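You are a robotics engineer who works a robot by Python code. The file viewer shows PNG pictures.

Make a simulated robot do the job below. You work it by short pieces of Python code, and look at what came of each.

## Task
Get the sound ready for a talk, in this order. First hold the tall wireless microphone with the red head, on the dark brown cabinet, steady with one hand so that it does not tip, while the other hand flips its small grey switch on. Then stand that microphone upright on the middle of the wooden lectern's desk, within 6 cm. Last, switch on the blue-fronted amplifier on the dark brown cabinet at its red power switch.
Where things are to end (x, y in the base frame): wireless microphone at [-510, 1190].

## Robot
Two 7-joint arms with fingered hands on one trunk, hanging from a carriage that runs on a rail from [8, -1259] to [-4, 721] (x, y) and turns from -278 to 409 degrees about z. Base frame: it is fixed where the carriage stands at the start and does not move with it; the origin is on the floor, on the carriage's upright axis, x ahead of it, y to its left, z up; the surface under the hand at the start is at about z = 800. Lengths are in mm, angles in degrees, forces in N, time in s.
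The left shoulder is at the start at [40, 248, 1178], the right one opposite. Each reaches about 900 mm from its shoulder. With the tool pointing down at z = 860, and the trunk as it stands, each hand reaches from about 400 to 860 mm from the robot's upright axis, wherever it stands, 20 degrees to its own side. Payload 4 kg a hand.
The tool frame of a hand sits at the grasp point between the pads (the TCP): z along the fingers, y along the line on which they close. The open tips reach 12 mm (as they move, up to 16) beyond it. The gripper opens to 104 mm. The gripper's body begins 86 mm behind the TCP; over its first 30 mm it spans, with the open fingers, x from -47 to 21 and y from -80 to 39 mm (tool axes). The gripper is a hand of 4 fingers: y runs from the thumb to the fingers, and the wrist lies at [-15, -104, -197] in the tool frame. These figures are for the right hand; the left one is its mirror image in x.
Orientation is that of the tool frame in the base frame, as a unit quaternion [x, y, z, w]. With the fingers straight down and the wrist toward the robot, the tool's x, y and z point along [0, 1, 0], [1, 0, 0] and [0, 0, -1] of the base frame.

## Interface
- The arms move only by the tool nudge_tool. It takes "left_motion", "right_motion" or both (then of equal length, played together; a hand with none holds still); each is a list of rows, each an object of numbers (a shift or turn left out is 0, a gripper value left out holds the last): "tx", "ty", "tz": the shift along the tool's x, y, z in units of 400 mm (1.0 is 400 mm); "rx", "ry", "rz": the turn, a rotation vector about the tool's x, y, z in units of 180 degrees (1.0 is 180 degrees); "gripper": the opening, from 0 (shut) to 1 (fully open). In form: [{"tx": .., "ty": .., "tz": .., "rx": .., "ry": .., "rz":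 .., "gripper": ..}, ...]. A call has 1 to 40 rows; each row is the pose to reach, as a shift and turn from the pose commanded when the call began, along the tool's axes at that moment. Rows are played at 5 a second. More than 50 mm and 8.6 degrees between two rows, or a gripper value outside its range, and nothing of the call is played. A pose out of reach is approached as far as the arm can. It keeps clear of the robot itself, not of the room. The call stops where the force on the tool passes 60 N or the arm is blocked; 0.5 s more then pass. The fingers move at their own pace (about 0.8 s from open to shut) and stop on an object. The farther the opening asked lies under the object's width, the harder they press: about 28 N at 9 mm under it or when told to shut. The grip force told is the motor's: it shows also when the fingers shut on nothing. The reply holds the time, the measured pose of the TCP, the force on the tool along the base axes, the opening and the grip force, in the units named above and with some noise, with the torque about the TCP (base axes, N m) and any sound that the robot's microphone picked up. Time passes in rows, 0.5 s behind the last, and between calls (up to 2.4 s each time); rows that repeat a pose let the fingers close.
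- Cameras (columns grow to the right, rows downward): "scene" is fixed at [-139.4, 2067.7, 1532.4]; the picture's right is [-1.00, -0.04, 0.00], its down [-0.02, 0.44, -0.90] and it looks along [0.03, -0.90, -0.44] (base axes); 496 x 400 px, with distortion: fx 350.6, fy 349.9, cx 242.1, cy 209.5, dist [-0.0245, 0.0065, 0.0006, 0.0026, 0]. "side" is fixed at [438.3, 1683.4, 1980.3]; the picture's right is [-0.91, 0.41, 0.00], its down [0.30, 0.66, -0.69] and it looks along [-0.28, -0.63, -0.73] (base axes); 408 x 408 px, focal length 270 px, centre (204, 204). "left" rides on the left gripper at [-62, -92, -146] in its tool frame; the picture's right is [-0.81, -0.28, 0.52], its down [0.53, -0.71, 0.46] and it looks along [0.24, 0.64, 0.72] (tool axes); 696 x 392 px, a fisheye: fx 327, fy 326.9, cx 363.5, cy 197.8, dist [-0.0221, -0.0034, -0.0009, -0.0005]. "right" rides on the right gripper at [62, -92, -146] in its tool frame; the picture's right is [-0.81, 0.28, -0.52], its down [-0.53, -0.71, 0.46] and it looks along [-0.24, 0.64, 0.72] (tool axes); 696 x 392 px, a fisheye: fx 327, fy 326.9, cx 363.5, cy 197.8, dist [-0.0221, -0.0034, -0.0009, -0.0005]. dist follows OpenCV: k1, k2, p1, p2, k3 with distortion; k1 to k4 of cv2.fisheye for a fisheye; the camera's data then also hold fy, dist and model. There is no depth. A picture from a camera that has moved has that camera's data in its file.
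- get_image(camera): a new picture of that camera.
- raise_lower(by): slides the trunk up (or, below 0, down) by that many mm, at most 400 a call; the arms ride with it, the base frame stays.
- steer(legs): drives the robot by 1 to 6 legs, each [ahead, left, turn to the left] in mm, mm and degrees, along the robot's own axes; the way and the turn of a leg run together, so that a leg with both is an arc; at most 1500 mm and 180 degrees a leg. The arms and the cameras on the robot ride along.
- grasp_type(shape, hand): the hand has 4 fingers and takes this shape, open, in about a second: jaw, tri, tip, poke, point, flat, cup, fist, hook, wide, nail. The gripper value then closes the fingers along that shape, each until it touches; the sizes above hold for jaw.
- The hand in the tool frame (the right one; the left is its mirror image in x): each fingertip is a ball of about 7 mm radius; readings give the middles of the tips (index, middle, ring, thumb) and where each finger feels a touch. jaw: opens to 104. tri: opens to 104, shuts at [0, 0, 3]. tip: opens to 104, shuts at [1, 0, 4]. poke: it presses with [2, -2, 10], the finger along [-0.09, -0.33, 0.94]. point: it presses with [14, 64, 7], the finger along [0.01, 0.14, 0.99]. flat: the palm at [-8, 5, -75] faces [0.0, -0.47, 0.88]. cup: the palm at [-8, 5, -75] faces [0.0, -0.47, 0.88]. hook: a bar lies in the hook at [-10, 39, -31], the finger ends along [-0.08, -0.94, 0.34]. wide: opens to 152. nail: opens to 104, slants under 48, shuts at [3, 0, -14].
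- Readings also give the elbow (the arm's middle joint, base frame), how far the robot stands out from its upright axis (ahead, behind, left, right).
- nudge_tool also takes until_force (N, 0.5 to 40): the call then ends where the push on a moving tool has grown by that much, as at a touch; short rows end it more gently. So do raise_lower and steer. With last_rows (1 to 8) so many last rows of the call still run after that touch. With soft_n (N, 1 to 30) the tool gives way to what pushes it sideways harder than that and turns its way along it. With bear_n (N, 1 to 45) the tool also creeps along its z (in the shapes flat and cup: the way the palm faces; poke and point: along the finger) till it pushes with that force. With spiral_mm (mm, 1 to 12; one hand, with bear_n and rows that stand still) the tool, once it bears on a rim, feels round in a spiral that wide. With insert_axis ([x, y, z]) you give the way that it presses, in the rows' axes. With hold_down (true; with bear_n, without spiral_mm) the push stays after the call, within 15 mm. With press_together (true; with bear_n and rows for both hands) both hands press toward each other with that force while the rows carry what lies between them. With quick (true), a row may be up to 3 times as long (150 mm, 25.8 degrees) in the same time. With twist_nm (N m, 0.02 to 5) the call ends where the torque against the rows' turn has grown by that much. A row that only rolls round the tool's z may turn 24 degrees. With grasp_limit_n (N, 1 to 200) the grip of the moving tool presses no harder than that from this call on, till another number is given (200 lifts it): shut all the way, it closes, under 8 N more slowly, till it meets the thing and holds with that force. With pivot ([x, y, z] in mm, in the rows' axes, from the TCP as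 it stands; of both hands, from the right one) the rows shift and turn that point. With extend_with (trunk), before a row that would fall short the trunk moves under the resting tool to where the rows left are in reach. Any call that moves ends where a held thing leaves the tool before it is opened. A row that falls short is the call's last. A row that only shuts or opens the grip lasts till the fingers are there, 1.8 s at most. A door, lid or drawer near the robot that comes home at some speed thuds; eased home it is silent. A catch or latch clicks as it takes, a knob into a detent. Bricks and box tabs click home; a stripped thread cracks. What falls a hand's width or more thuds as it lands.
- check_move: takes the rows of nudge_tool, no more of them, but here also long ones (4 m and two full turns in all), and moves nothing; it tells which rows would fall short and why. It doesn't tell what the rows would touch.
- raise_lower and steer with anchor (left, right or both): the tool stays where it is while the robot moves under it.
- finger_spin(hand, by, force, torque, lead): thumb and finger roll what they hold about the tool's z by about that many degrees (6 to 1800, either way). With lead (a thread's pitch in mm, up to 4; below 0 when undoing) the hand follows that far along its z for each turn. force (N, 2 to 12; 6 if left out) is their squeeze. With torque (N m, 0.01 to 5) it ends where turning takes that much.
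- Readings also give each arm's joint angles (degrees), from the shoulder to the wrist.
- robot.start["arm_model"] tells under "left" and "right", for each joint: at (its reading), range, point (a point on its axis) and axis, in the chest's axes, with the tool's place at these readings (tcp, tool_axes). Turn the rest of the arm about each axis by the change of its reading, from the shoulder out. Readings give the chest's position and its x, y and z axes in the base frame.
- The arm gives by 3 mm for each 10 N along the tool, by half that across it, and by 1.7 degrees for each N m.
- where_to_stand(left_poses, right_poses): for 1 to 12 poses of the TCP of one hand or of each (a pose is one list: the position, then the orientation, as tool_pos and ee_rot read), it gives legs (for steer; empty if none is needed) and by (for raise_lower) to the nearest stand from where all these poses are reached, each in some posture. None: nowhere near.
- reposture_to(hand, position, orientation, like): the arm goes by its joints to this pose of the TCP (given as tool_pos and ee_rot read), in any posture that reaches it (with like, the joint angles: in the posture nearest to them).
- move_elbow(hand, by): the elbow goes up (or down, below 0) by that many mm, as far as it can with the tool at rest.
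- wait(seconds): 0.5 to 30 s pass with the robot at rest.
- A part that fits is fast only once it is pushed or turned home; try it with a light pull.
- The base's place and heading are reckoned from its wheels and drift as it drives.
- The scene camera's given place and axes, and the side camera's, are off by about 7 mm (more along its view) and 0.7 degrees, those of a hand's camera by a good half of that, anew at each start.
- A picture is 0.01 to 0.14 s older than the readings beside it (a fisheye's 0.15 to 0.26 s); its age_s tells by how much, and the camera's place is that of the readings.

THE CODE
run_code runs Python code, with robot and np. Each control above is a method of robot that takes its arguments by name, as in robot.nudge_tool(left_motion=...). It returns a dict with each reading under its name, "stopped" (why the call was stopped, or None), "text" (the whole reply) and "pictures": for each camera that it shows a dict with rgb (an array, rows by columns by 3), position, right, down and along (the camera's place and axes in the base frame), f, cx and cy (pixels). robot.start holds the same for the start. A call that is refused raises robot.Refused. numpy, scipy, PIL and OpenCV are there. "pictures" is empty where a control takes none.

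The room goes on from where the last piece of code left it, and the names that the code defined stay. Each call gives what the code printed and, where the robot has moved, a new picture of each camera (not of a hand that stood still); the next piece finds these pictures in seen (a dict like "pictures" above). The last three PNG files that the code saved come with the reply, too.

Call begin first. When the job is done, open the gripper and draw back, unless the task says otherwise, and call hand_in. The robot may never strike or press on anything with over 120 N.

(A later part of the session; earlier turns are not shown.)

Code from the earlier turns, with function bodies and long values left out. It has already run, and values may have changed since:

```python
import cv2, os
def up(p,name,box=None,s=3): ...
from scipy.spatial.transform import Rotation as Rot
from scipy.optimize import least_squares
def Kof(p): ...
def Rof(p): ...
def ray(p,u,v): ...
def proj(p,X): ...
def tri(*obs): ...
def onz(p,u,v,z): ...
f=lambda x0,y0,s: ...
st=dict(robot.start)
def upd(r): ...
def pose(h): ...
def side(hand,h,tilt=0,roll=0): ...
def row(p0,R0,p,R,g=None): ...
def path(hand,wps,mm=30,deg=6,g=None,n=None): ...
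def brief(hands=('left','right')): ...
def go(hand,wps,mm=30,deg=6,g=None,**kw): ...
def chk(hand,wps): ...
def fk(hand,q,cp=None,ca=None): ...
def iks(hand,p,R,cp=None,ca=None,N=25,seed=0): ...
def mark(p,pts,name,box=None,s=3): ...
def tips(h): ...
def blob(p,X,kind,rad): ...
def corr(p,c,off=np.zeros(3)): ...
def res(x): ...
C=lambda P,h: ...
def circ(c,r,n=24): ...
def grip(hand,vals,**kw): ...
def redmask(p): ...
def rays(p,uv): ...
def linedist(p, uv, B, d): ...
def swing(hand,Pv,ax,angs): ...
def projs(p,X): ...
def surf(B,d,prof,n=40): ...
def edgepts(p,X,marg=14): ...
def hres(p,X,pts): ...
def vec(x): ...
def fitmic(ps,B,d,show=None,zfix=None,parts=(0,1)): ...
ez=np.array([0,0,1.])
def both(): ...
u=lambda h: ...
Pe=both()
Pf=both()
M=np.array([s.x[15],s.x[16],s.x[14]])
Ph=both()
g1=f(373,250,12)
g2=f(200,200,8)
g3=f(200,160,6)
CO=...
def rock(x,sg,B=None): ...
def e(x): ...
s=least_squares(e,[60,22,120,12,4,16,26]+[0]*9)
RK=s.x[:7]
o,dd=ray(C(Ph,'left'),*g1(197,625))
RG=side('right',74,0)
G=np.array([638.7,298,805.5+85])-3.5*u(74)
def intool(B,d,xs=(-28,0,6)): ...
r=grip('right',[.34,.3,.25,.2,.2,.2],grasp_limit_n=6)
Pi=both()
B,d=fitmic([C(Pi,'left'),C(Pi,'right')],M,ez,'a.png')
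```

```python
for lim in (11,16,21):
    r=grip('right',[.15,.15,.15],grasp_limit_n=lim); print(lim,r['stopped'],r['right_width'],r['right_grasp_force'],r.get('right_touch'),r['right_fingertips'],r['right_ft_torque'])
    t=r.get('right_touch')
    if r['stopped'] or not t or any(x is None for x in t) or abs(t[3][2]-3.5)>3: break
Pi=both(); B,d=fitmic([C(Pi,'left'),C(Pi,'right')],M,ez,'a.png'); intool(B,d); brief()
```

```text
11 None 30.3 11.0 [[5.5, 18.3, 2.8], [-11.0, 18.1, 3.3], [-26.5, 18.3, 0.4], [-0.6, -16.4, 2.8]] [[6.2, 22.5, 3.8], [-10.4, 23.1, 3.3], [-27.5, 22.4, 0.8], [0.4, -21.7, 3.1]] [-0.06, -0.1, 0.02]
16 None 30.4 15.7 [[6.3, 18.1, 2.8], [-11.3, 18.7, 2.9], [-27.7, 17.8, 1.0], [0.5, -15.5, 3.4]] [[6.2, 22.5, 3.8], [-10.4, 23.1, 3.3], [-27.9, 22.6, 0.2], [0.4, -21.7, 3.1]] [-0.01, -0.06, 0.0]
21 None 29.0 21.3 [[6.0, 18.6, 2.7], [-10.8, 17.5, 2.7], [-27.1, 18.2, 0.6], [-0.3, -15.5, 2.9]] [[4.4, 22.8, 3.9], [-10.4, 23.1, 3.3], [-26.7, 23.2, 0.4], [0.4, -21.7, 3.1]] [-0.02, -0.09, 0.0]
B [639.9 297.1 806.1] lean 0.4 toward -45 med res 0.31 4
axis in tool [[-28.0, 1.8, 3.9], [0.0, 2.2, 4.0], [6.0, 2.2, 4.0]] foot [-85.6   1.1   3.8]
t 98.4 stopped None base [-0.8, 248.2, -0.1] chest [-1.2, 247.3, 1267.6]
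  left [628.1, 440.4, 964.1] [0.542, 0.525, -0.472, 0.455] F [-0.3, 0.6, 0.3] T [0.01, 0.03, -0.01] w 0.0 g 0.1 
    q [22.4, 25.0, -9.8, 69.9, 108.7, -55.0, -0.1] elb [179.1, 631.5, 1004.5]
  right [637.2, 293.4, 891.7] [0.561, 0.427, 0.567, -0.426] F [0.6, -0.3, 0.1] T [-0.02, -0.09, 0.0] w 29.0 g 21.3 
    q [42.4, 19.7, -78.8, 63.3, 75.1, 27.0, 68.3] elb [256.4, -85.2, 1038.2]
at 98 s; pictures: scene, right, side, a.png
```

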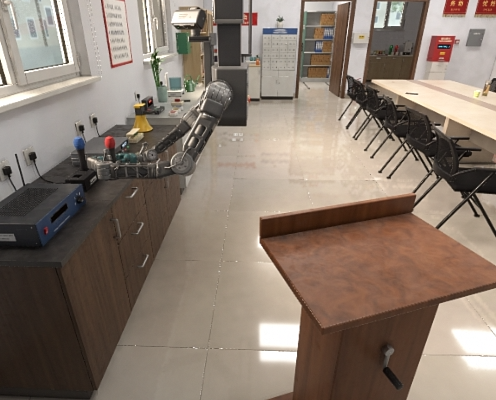

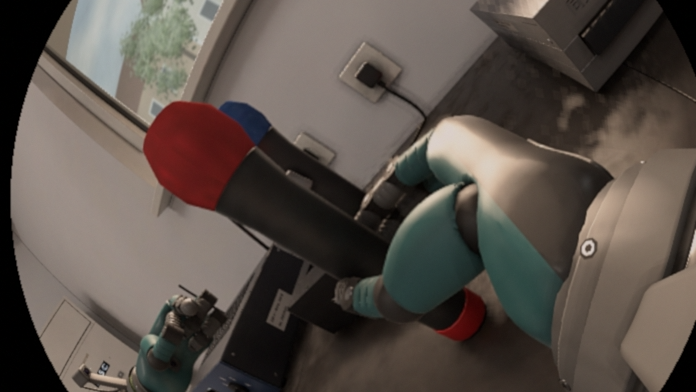

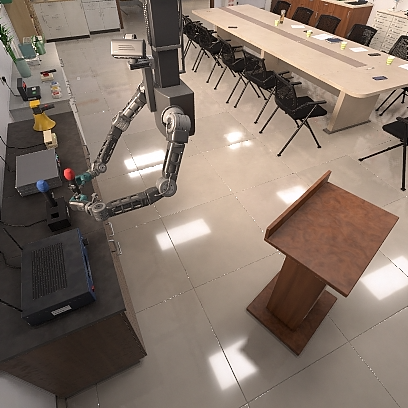

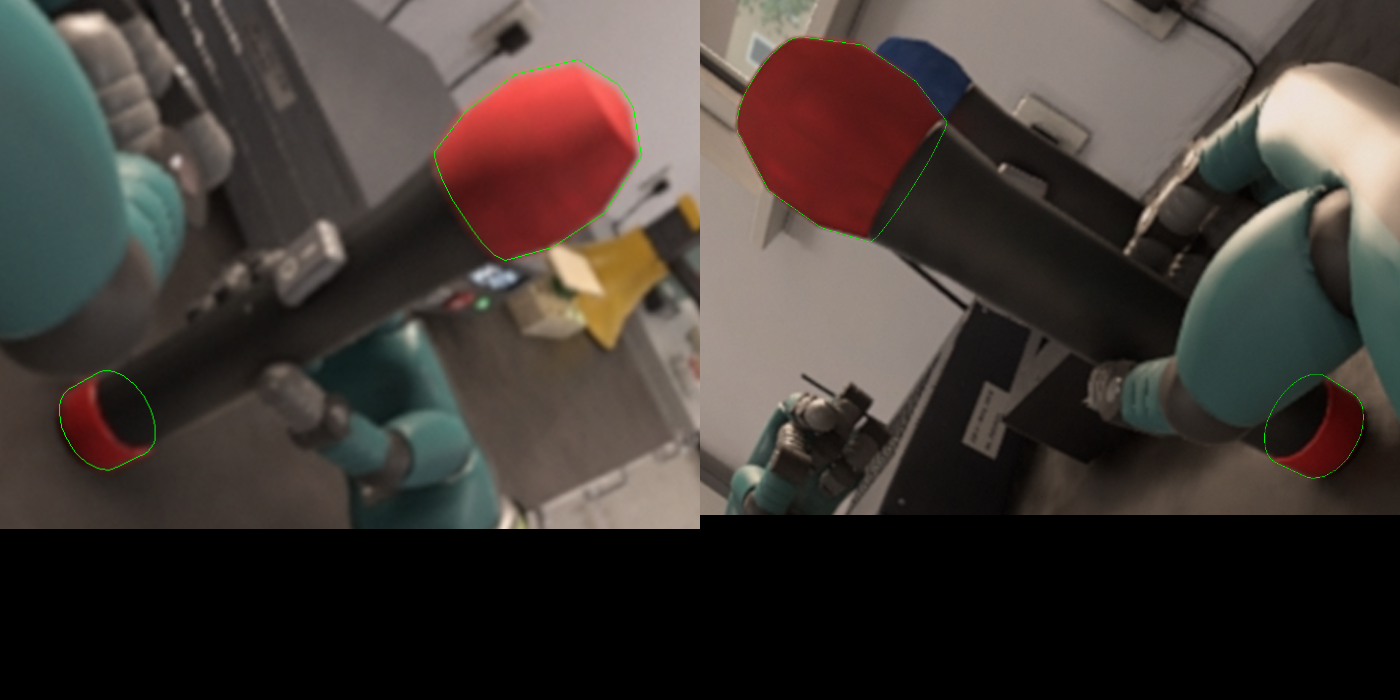

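```python
def rel(hand,dv,n=1,hold=0,**kw):
    p,R=pose(hand); t=R.inv().apply(np.array(dv,float))/400
    rows=[dict(tx=float(t[0]*i/n),ty=float(t[1]*i/n),tz=float(t[2]*i/n)) for i in range(1,n+1)]; rows+=[rows[-1]]*hold
    return upd(robot.nudge_tool(**{hand+'_motion':rows},**kw))
r=rel('right',[0,0,-1.5],2,3); print(r['stopped'],r.get('right_mean force'),r.get('right_touch'))
TIP=np.array([-2.6,0.6,2.8]); RP=side('left',-87,4); n=u(74)
ball=lambda rho,hh=126:B+rho*n+hh*ez
tp=lambda X,R=RP:X-R.apply(TIP)
chk('left',[(tp(ball(90)),RP),(tp(ball(52)),RP),(tp(ball(25)),RP)])
go('left',[(tp(ball(90)),RP),(tp(ball(52)),RP)],mm=10,deg=3,until_force=3)
r=upd(robot.wait(seconds=1)); brief(); print(r['left_mean force'],r['right_mean force'],r['left_fingertips'])
Pj=both(); B,d=fitmic([C(Pj,'left'),C(Pj,'right')],B,ez); intool(B,d)
print('tip rel',(tips('left')[0]-B)@np.array([n,u(164),ez]).T)
mark(C(Pj,'left'),[tips('left')[0],rock(RK,(1,0,1),B),rock(RK,(1,0,-1),B)],'a.png',(310,190,450,310),7)
mark(C(Pj,'right'),[tips('left')[0]],'b.png',(150,150,370,350),4)
```

```text
None [0.35, -0.11, 2.48] [[5.7, 19.0, 2.6], [-11.0, 17.6, 2.7], [-27.0, 17.8, 0.3], [1.4, -16.2, 3.3]]
every row is in reach
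left fingertips at the last pose, as now bent (base frame): [[647.0, 320.0, 932.0], [640.0, 371.0, 924.0], [637.0, 380.0, 909.0], [642.0, 364.0, 939.0]]
t 105.6 stopped None base [-0.8, 248.2, -0.1] chest [-1.6, 247.3, 1267.9]
  left [654.3, 349.1, 930.3] [0.504, 0.528, -0.47, 0.496] F [-1.0, -0.4, 0.8] T [-0.02, -0.02, 0.01] w 0.0 g 0.1 
    q [23.8, 13.3, -12.7, 63.2, 108.4, -45.0, -7.1] elb [194.4, 563.9, 988.8]
  right [638.0, 295.7, 890.4] [0.561, 0.426, 0.567, -0.427] F [-0.8, -0.5, 1.9] T [-0.06, -0.04, -0.02] w 28.9 g 20.8 
    q [42.5, 19.4, -79.1, 62.7, 74.8, 27.3, 69.0] elb [258.0, -79.6, 1037.9]
[-0.02, 0.07, 0.18] [-0.67, -0.14, 2.73] [[-2.6, 0.6, 2.8], [8.9, -4.4, -46.7], [25.0, -7.3, -55.7], [-5.8, -2.7, -40.5]]
B [639.7 296.8 806.4] lean 0.5 toward 17 med res 0.66 4
axis in tool [[-28.0, 1.6, 1.6], [0.0, 2.0, 1.9], [6.0, 2.0, 2.0]] foot [-84.    1.    0.9]
tip rel [ 51.7  -1.1 126.3]
at 106 s; pictures: scene, left, side, a.png, b.png
```

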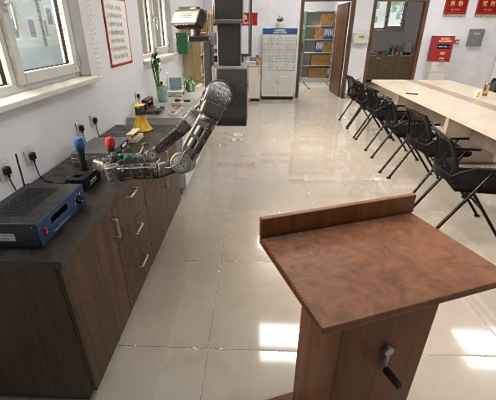

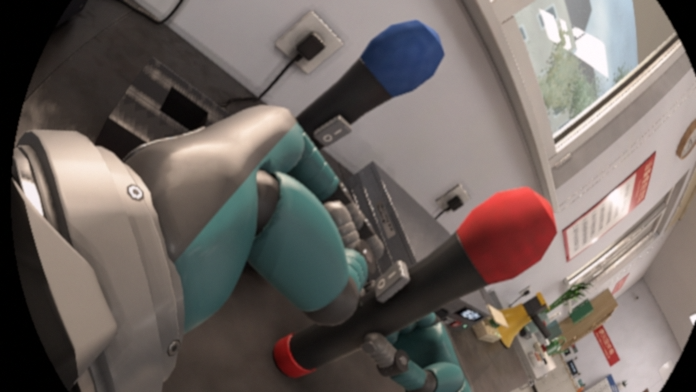

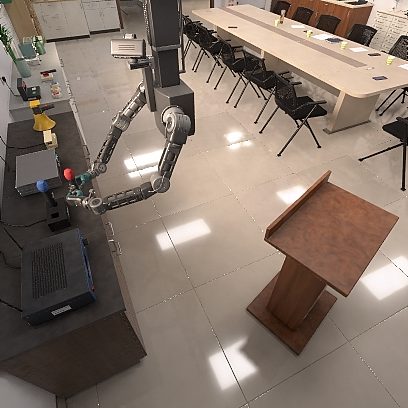

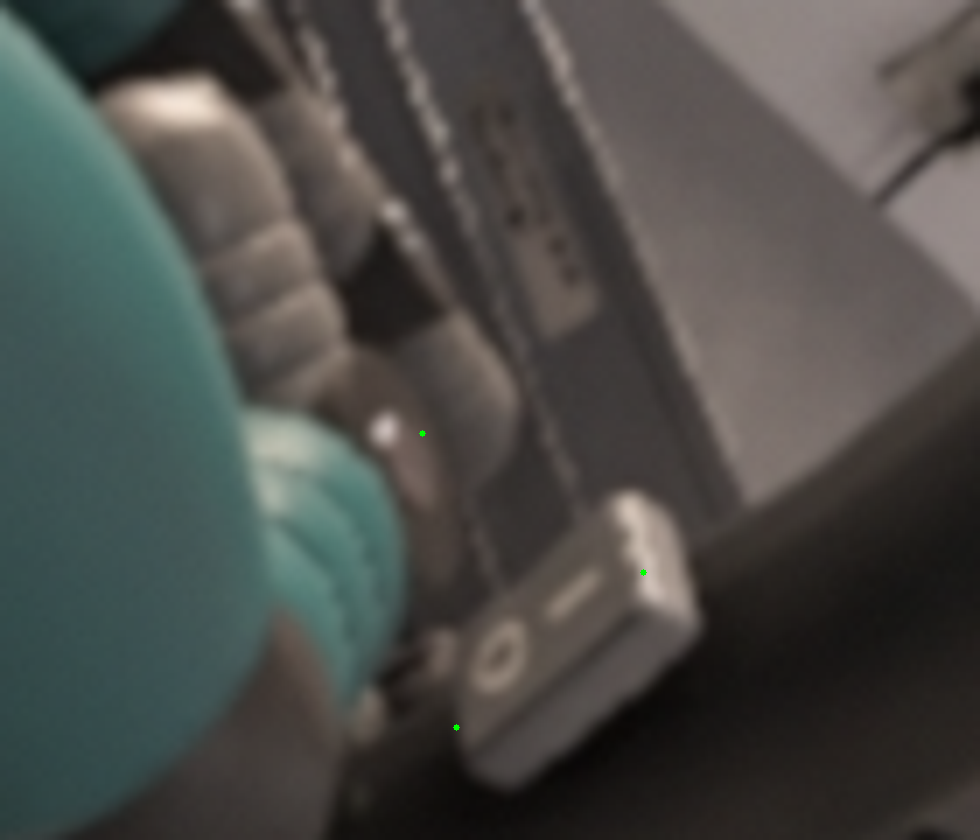

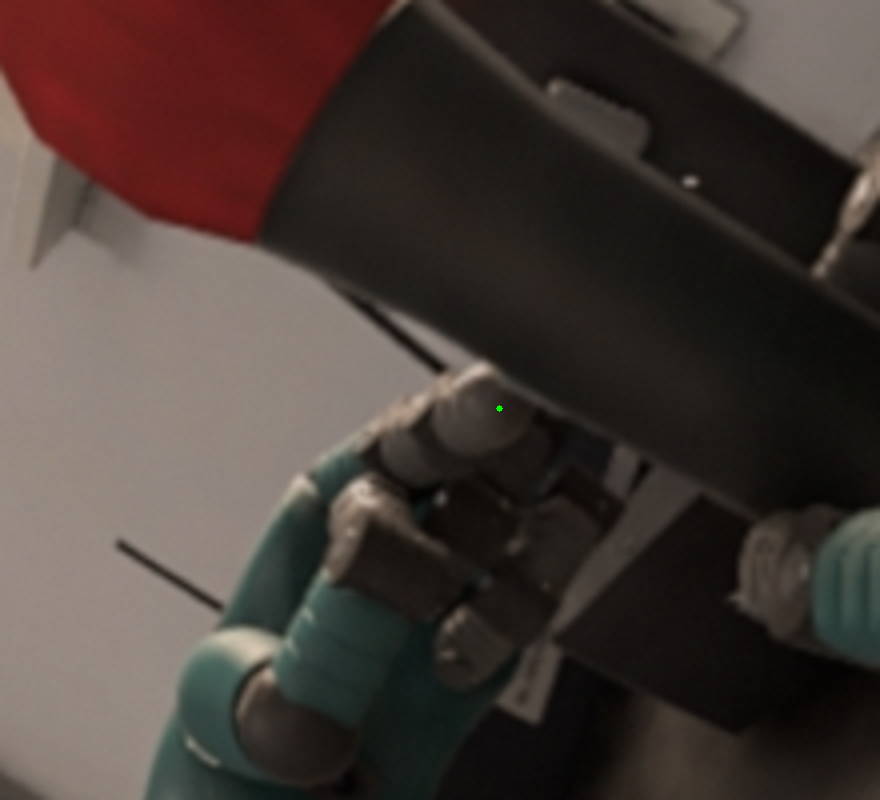

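```python
rel('left',-15*n-0.7*u(164),5)
r=rel('left',-12*n,16,until_force=4); print(r['text'])
Pk=both(); B2,d2=fitmic([C(Pk,'left'),C(Pk,'right')],B,ez); intool(B2,d2)
print('tip rel',(tips('left')[0]-B)@np.array([n,u(164),ez]).T)
up(Pk['left'],'a.png',(310,190,450,310),7)
```

```text
time_s: 111.0
left_tool_pos: [648.5, 327.4, 931.0]
left_ee_rot: [0.504, 0.528, -0.47, 0.496]
left_contact_force: [-0.2, 1.3, -0.2]
left_ft_torque: [0.03, -0.03, 0.01]
left_width: 0.0
left_grasp_force: 0.0
left_shape: poke
left_fingertips: [[-2.3, 2.1, 2.6], [8.9, -4.4, -46.7], [25.0, -7.3, -55.7], [-5.8, -2.7, -40.5]]
left_touch: [[2.5, 3.6, 9.7], -, -, -]
left_joint angles: [22.5, 11.9, -14.0, 65.6, 106.7, -42.5, -5.9]
left_elbow: [189.2, 557.2, 982.7]
right_tool_pos: [637.1, 292.2, 892.6]
right_ee_rot: [0.561, 0.425, 0.569, -0.426]
right_contact_force: [-1.0, -1.5, 1.3]
right_ft_torque: [0.0, 0.01, -0.01]
right_width: 29.0
right_grasp_force: 20.7
right_shape: jaw
right_fingertips: [[5.8, 21.6, 4.1], [-10.6, 23.2, 3.1], [-26.7, 23.5, 1.5], [-0.1, -21.0, 2.9]]
right_touch: [[5.8, 18.4, 2.9], [-11.0, 18.6, 3.3], [-27.1, 17.7, 0.7], [0.0, -16.0, 1.5]]
right_joint angles: [42.4, 19.6, -79.1, 62.8, 74.8, 27.4, 69.0]
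right_elbow: [255.7, -83.8, 1039.2]
left joints allow a turn about the tool's z of: [40.0, -120.0]
trunk travel left (down, up): [-390.0, 373.0]
robot x, y, heading: [-0.8, 248.2, -0.1]
stands out: [691.0, 94.0, 372.0, 405.0]
chest position: [-1.6, 247.3, 1267.8]
chest axes: [[1.0, 0.0001, 0.0001], [-0.0001, 1.0, 0.0], [-0.0001, 0.0, 1.0]]
heard: click
stopped in row 16 (left hand): the force on the tool changed by as much as was asked; the commanded pose now lies on the row's line, as far along as the tool got
B [640.7 296.6 806.9] lean 1.4 toward -80 med res 0.52 4
axis in tool [[-28.0, 2.7, 3.7], [0.0, 3.1, 3.4], [6.0, 3.2, 3.4]] foot [-85.7   1.7   4.4]
tip rel [ 29.9  -2.9 126.7]
at 111 s; pictures: scene, left, side, a.png
```

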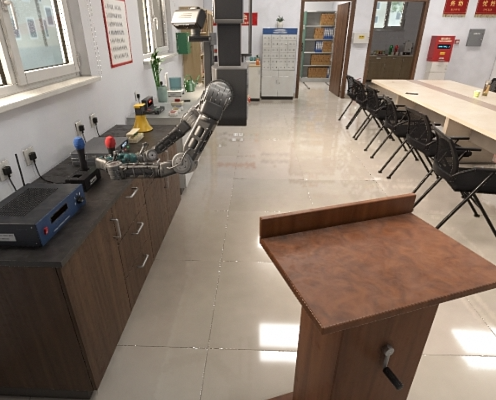

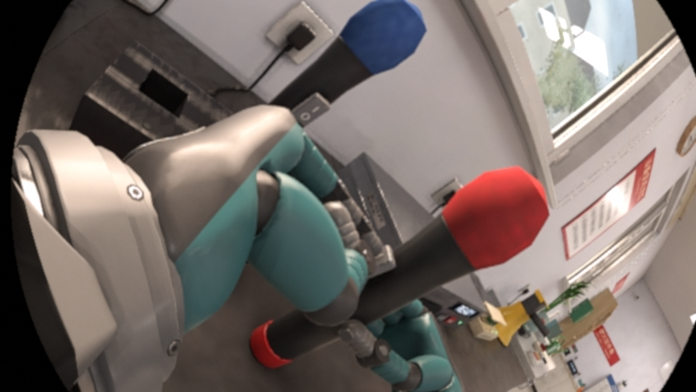

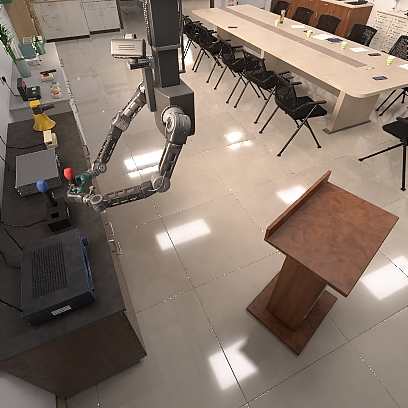

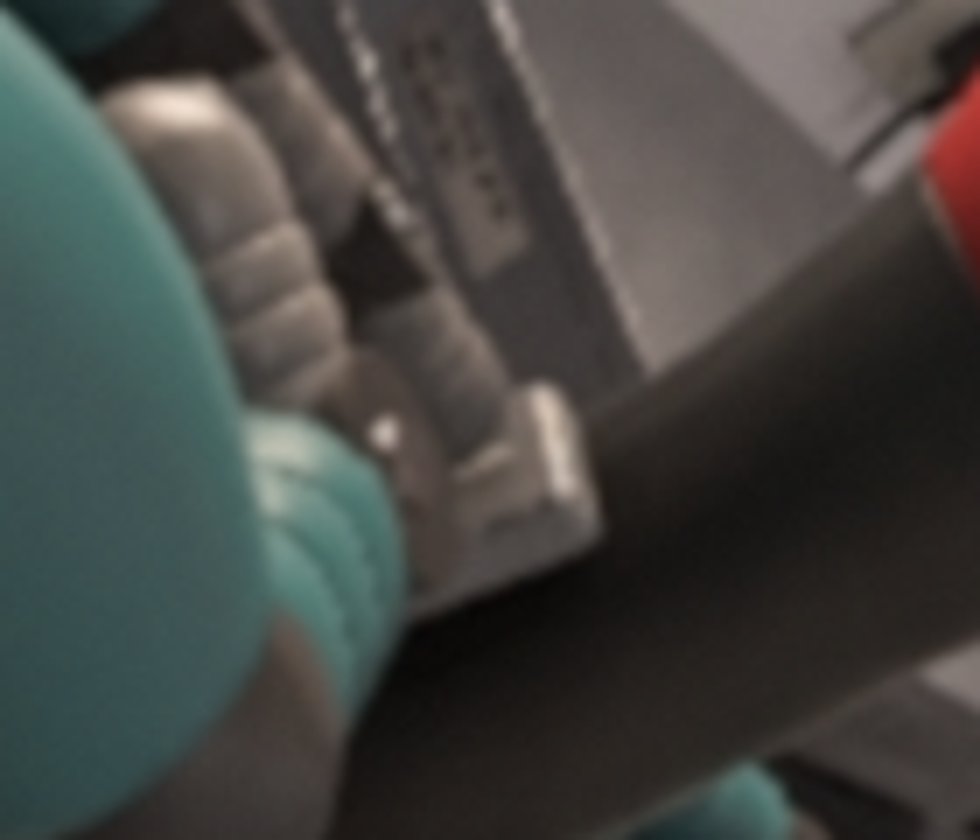

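```python
r=rel('left',45*n,8); print(r['stopped'],[l for l in r['text'].split('\n') if 'heard' in l])
r=upd(robot.wait(seconds=1)); brief(); print(r['right_mean force'],r.get('right_touch'))
Pl=both(); B,d=fitmic([C(Pl,'left'),C(Pl,'right')],B,ez); Bt,dt=intool(B,d)
up(Pl['left'],'a.png',(340,230,480,350),7)
```

```text
None []
t 114.0 stopped None base [-0.8, 248.2, -0.1] chest [-1.6, 247.4, 1267.9]
  left [661.1, 368.1, 930.3] [0.504, 0.528, -0.47, 0.496] F [-0.4, 0.3, -0.7] T [-0.03, 0.01, -0.01] w 0.0 g 0.1 
    q [25.1, 13.8, -11.0, 60.5, 108.8, -47.5, -8.1] elb [199.4, 567.3, 994.0]
  right [637.5, 292.5, 891.0] [0.561, 0.426, 0.568, -0.426] F [-0.1, 0.7, 0.4] T [-0.03, -0.01, -0.02] w 29.1 g 20.3 
    q [42.5, 19.5, -79.1, 62.7, 74.8, 27.4, 69.0] elb [255.4, -81.2, 1041.4]
[0.25, 0.48, 0.52] [[6.4, 17.7, 3.0], [-10.9, 18.1, 3.1], [-26.9, 17.8, 1.2], [-0.4, -16.3, 2.3]]
B [640.8 297.5 806.1] lean 0.8 toward -73 med res 0.58 4
axis in tool [[-28.0, 2.1, 4.8], [0.0, 2.5, 4.6], [6.0, 2.6, 4.6]] foot [-85.    1.3   5. ]
at 114 s; pictures: scene, left, side, a.png
```

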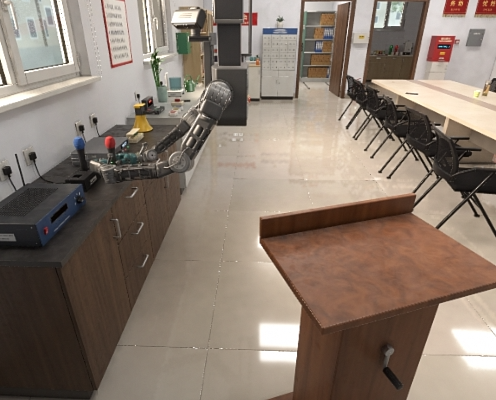

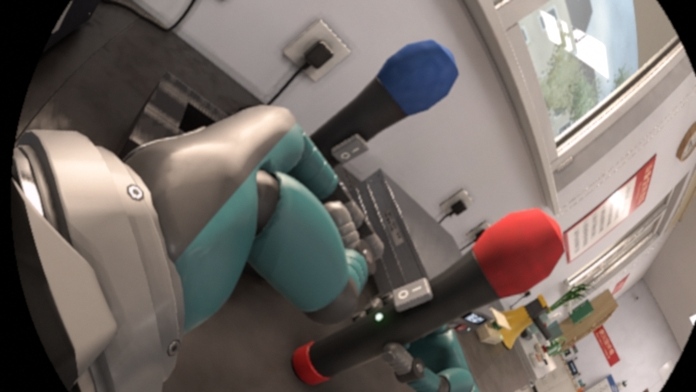

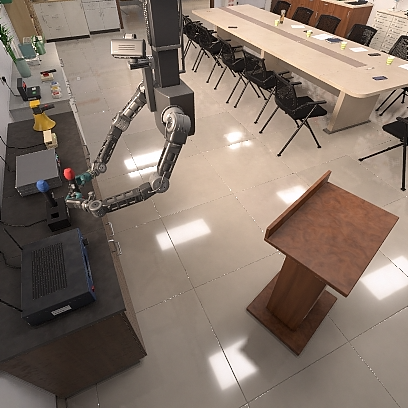

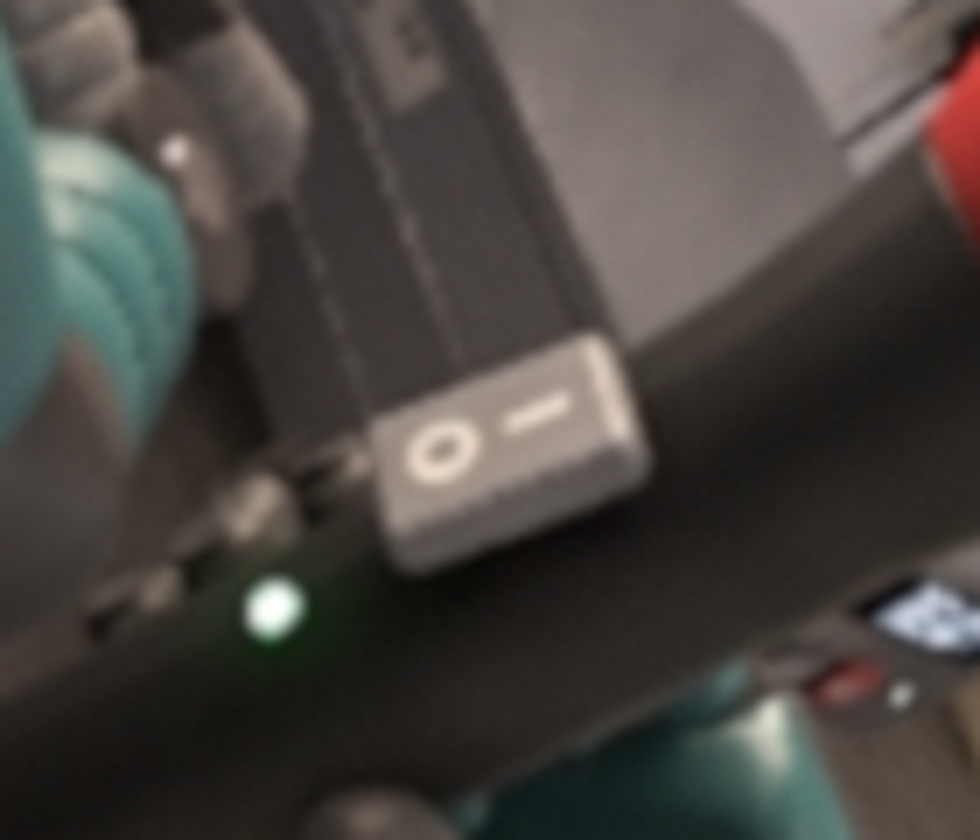

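```python
p,R=pose('left'); cc=B+120*ez
Q=Rot.from_rotvec(u(15)*np.radians(22)); pw=cc+Q.apply(p+70*u(100)-cc); RW=Q*R; print(pw,RW.apply([0,0,100]))
go('left',[(p+50*u(100)+[0,0,10],R),(pw,RW)],mm=15,deg=4)
r=rel('right',[0,0,20],10,2); r=upd(robot.wait(seconds=1)); brief(); print(r['right_mean force'],r.get('right_touch'))
Pm=both(); B,d=fitmic([C(Pm,'left'),C(Pm,'right')],B+[0,0,20],ez,'a.png'); Bt,dt=intool(B,d)
```

```text
[651.9 426.2 979.7] [  2.5 -90.4 -42.7]
t 120.0 stopped None base [-0.8, 248.2, -0.1] chest [-1.9, 247.3, 1268.2]
  left [651.5, 426.6, 978.1] [0.562, 0.631, -0.388, 0.369] F [-0.6, 0.5, -0.6] T [0.03, 0.01, -0.05] w 0.0 g 0.1 
    q [28.1, 33.8, -22.9, 80.7, 87.4, -44.7, 25.1] elb [192.5, 664.8, 1038.1]
  right [639.1, 292.9, 911.8] [0.561, 0.426, 0.567, -0.427] F [0.8, 0.4, -3.1] T [0.0, 0.05, 0.04] w 29.1 g 20.2 
    q [41.7, 21.3, -75.9, 67.3, 77.4, 24.3, 64.5] elb [252.1, -93.1, 1040.9]
[0.11, -0.29, -2.65] [[6.5, 18.4, 2.4], [-10.9, 18.3, 2.9], [-27.7, 17.0, 0.7], [0.1, -15.8, 2.2]]
B [640.4 296.2 824.7] lean 1.3 toward -77 med res 0.42 4
axis in tool [[-28.0, 0.9, 2.2], [0.0, 1.3, 1.8], [6.0, 1.4, 1.7]] foot [-87.1   0.    2.9]
at 120 s; pictures: scene, right, left, side, a.png
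```

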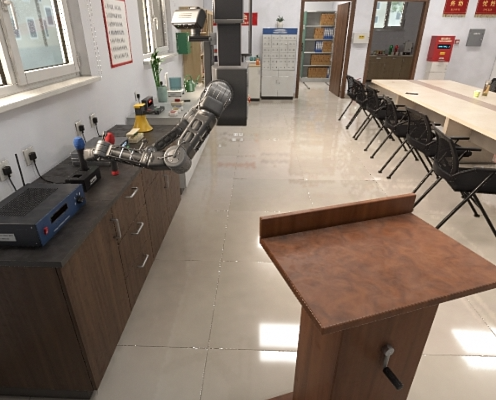

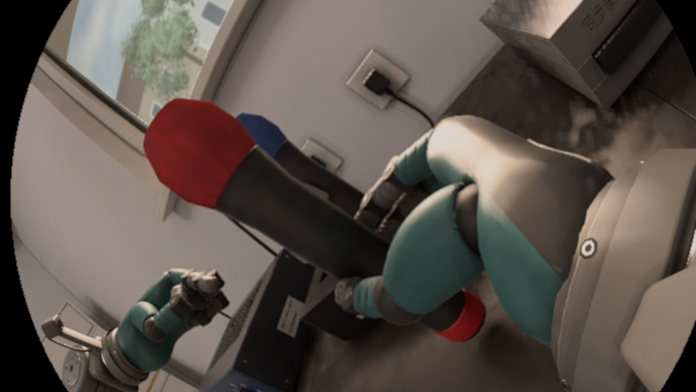

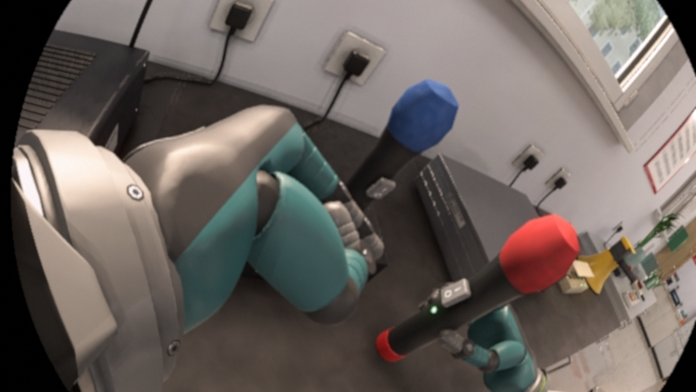

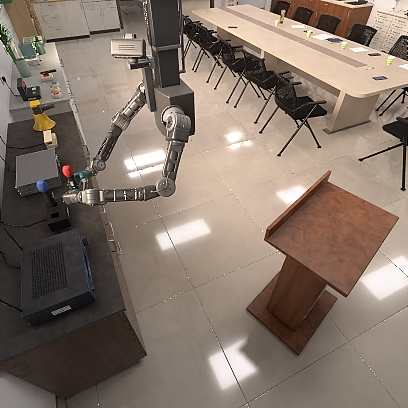

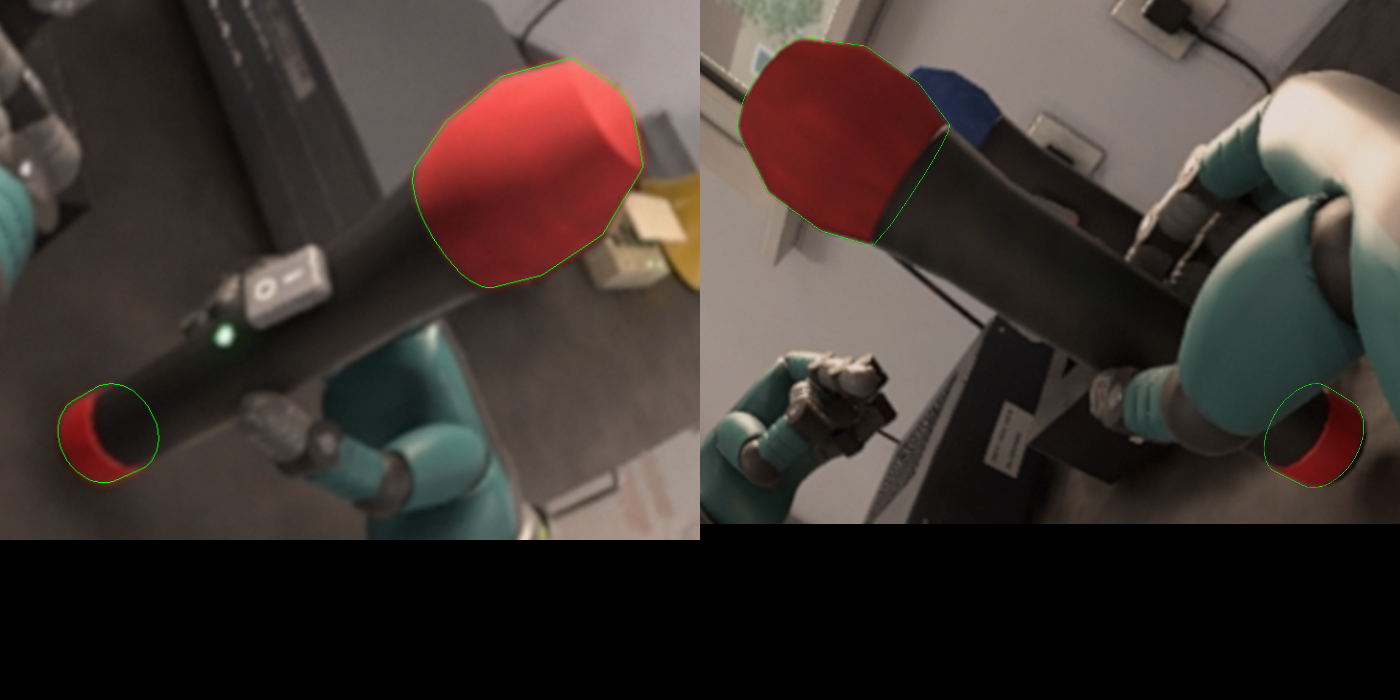

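```python
def held(show=None):
    global Bt,dt,B,d
    p,R=pose('right'); P=both(); B,d=fitmic([C(P,'left'),C(P,'right')],p+R.apply(Bt),R.apply(dt),show); Bt,dt=intool(B,d); print(st.get('right_touch'),st['right_grasp_force']); return P
r=upd(robot.raise_lower(by=280,until_force=15)); brief(['right']); held()
r=upd(robot.steer(legs=[[0,455,0]],until_force=15)); brief(); Pn=held()
```

```text
t 138.3 stopped None base [-0.8, 248.2, -0.1] chest [-2.1, 246.1, 1547.9]
  right [637.4, 293.5, 1190.3] [0.561, 0.426, 0.567, -0.427] F [0.2, -0.2, -2.6] T [-0.01, 0.01, 0.05] w 29.0 g 20.8 
    q [41.9, 21.3, -76.3, 67.3, 77.9, 24.5, 64.3] elb [252.5, -89.6, 1319.8]
B [ 640.   298.  1105.4] lean 2.1 toward -75 med res 0.59 4
axis in tool [[-28.0, 2.3, 3.1], [0.0, 2.9, 2.4], [6.0, 3.0, 2.3]] foot [-84.9   1.    4.4]
[[6.1, 17.5, 3.0], [-10.2, 17.8, 3.1], [-26.9, 18.0, 1.9], [0.3, -15.8, 1.8]] 20.8
t 147.7 stopped None base [-6.3, 693.5, 0.2] chest [-4.5, 691.6, 1547.5]
  left [648.5, 873.7, 1259.2] [0.561, 0.632, -0.387, 0.37] F [0.4, -0.8, -0.3] T [0.02, -0.01, -0.02] w 0.0 g 0.0 
    q [28.4, 34.4, -23.6, 80.8, 87.9, -44.3, 25.2] elb [189.3, 1113.4, 1320.9]
  right [635.3, 740.3, 1190.7] [0.56, 0.426, 0.568, -0.427] F [0.1, 1.2, -3.1] T [0.02, -0.01, -0.01] w 28.5 g 20.6 
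    q [41.9, 21.3, -76.3, 67.3, 77.8, 24.5, 64.3] elb [252.5, 354.3, 1320.9]
B [ 636.9  746.  1105. ] lean 2.7 toward -76 med res 0.27 4
axis in tool [[-28.0, 1.2, 3.3], [0.0, 2.1, 2.4], [6.0, 2.2, 2.2]] foot [-85.7  -0.5   5. ]
[[6.3, 18.5, 3.0], [-10.7, 18.0, 3.4], [-27.0, 16.7, 1.8], [0.7, -16.5, 1.9]] 20.6
at 148 s; pictures: scene, right, left, side
```

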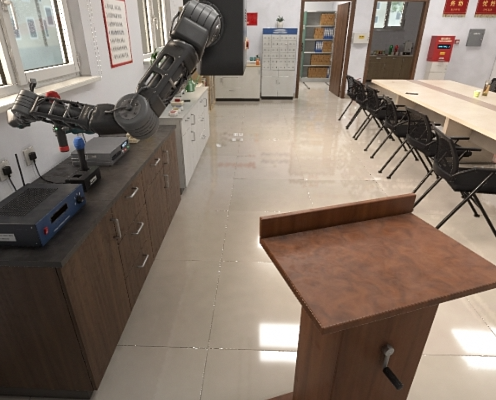

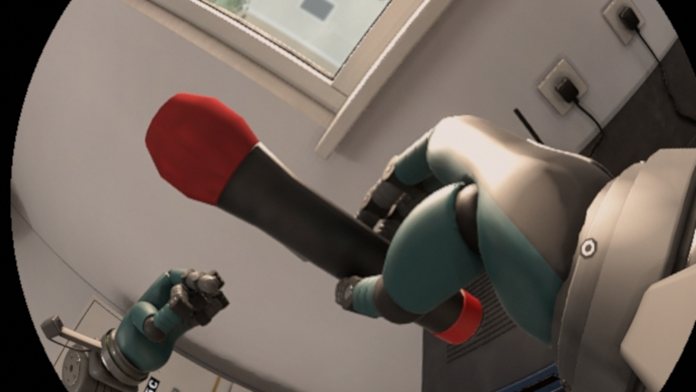

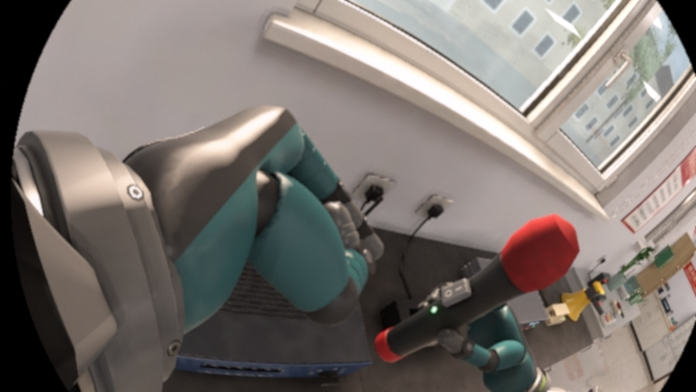

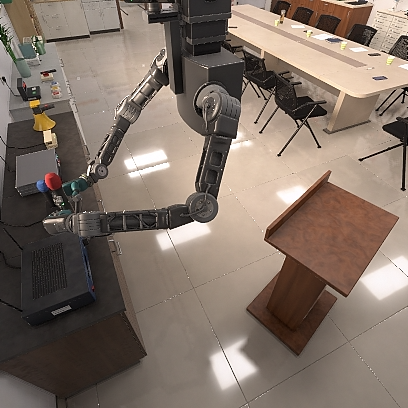

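```python
def plumb(d,c=None):
    p,R=pose('right'); ax=np.cross(d,ez); ang=np.arcsin(np.linalg.norm(ax)); Q=Rot.from_rotvec(ax/np.linalg.norm(ax)*ang); c=p if c is None else c
    return c+Q.apply(p-c),Q*R
go('right',[plumb(d)],deg=1)
r=upd(robot.steer(legs=[[0,22,0],[0,0,145]],until_force=15)); brief(); Pn=held('a.png')
```

```text
t 170.2 stopped None base [-4.0, 715.0, 146.7] chest [-3.7, 714.0, 1548.7]
  left [-649.6, 919.9, 1259.8] [-0.445, 0.718, 0.243, 0.477] F [-0.4, 0.1, -0.2] T [0.03, -0.01, 0.02] w 0.0 g 0.1 
    q [28.4, 34.4, -23.6, 80.8, 87.9, -44.3, 25.2] elb [-398.9, 466.9, 1320.4]
  right [-566.4, 1025.1, 1190.8] [-0.26, 0.669, -0.236, -0.655] F [-0.1, 0.0, -2.7] T [-0.02, -0.04, 0.01] w 28.8 g 21.0 
    q [41.3, 21.7, -74.8, 68.5, 79.2, 22.3, 59.7] elb [-29.9, 1138.7, 1318.7]
B [-527.6 1024.3 1109.9] lean 12.4 toward -180 med res 1.48 4
axis in tool [[-28.0, -19.1, -19.0], [0.0, -14.4, -15.2], [6.0, -13.4, -14.4]] foot [-81.  -28.1 -26.2]
[[5.6, 19.8, 3.2], [-11.5, 17.7, 2.7], [-26.7, 16.8, 0.7], [-0.1, -16.0, 2.9]] 21.0
at 170 s; pictures: scene, right, left, side, a.png
```

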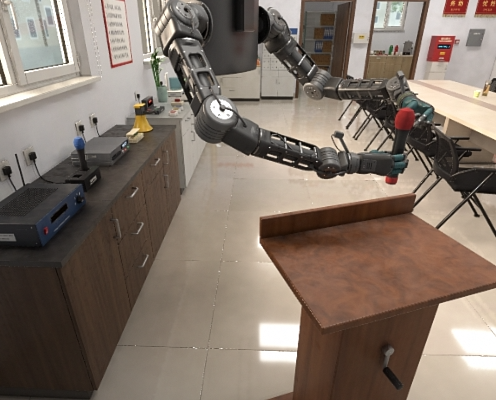

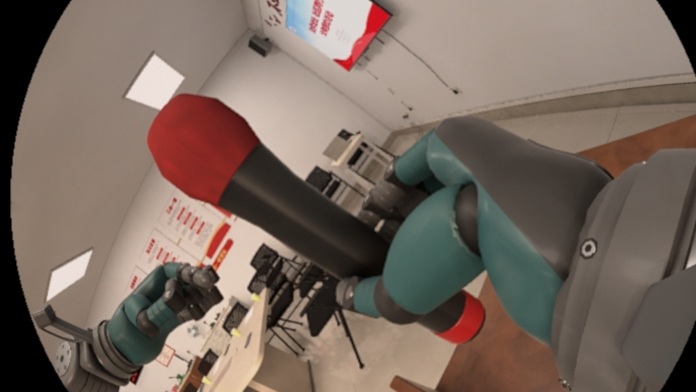

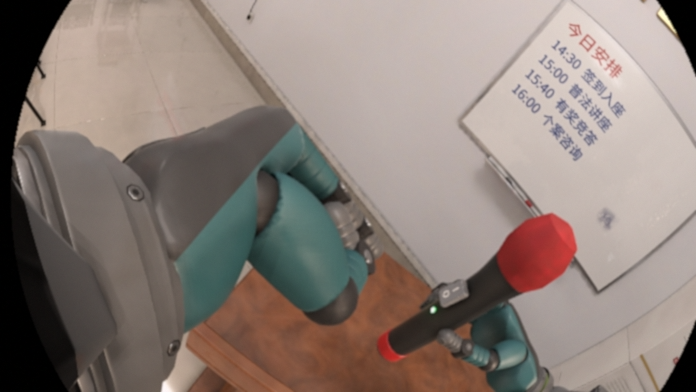

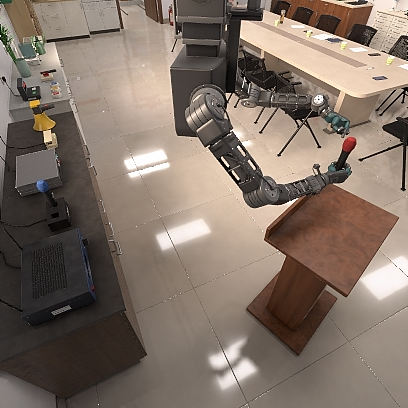

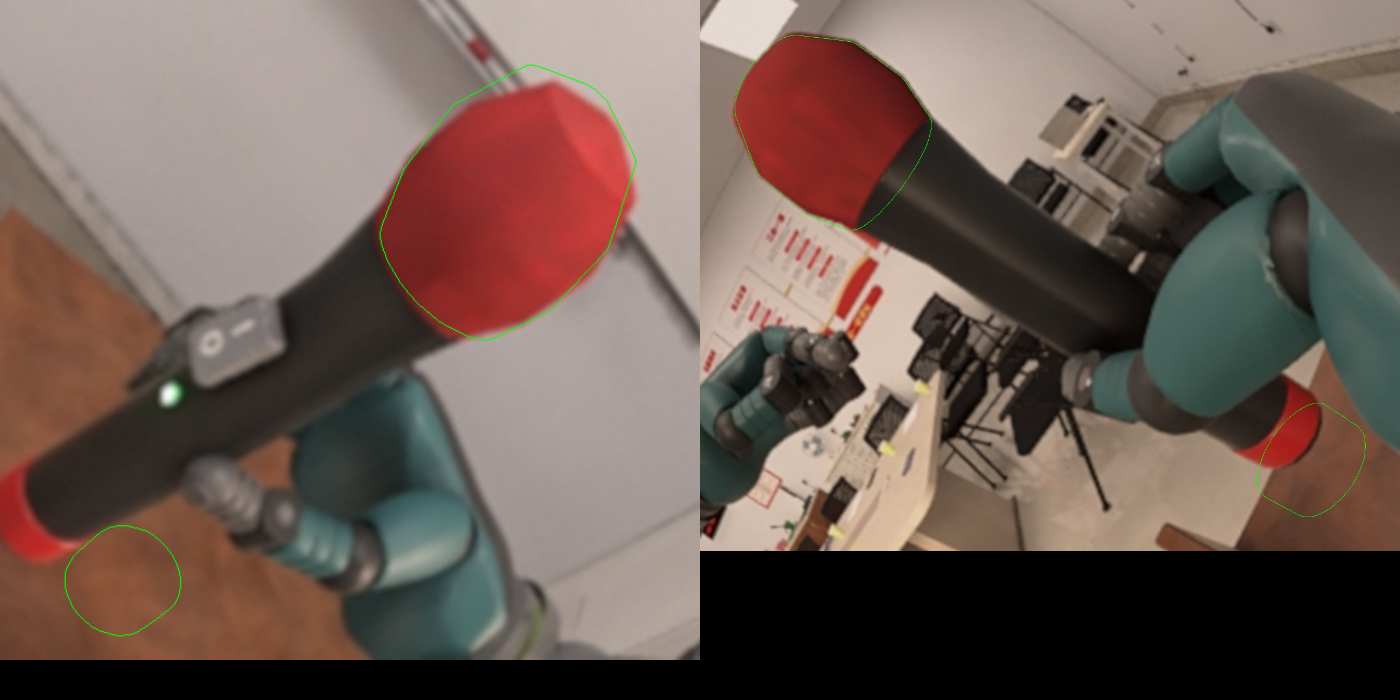

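```python
def edgepts(p,X,marg=8):
    im=cv2.resize(p['rgb'].astype(np.float32),None,fx=3,fy=3,interpolation=cv2.INTER_LINEAR); sc=im[...,0]-2.2*im[...,1]+0.6*im[...,2]
    uv=(projs(p,X)+.5)*3-.5; m=np.zeros(sc.shape,np.uint8); cv2.fillConvexPoly(m,cv2.convexHull(uv.astype(np.int32)),1)
    m=cv2.dilate(m,np.ones((marg*6+1,marg*6+1),np.uint8))>0
    if not m.any(): return None
    loc=cv2.dilate(np.maximum(sc,0),np.ones((13,13),np.uint8))
    k=((sc>0.33*loc)&(sc>18)&m).astype(np.uint8)
    cs,_=cv2.findContours(k,cv2.RETR_EXTERNAL,cv2.CHAIN_APPROX_NONE)
    if not cs: return None
    c=max(cs,key=cv2.contourArea)
    if cv2.contourArea(c)<150: return None
    hull=cv2.convexHull(c); c=c[:,0,:]
    keep=np.array([cv2.pointPolygonTest(hull,(float(a),float(b)),True)<1.5 for a,b in c])&(c[:,0]>3)&(c[:,1]>3)&(c[:,0]<k.shape[1]-4)&(c[:,1]<k.shape[0]-4)
    c=c[keep]; c=c[::max(1,len(c)//40)]
    return (c+.5)/3-.5
p,R=pose('right'); B,d=fitmic([C(Pn,'left'),C(Pn,'right')],p+R.apply([-85.7,-.5,5]),ez,'a.png'); Bt,dt=intool(B,d)
Sn=dict(seen)
up(Pn['left'],'b.png',(150,200,550,392),3)
mark(Sn['scene'],[B+7*d,B+200*d,[-510,1190,945]],'c.png',(240,80,496,350),4)
print(proj(Sn['scene'],B+200*d),proj(Sn['side'],B+200*d))
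```

```text
B [-566.3 1024.4 1103.8] lean 0.6 toward 179 med res 0.46 4
axis in tool [[-28.0, -0.9, 1.6], [0.0, 0.0, 1.0], [6.0, 0.2, 0.9]] foot [-86.9  -2.8   3. ]
[401.6 124.3] [349.9 142.4]
at 170 s; pictures: a.png, b.png, c.png
```

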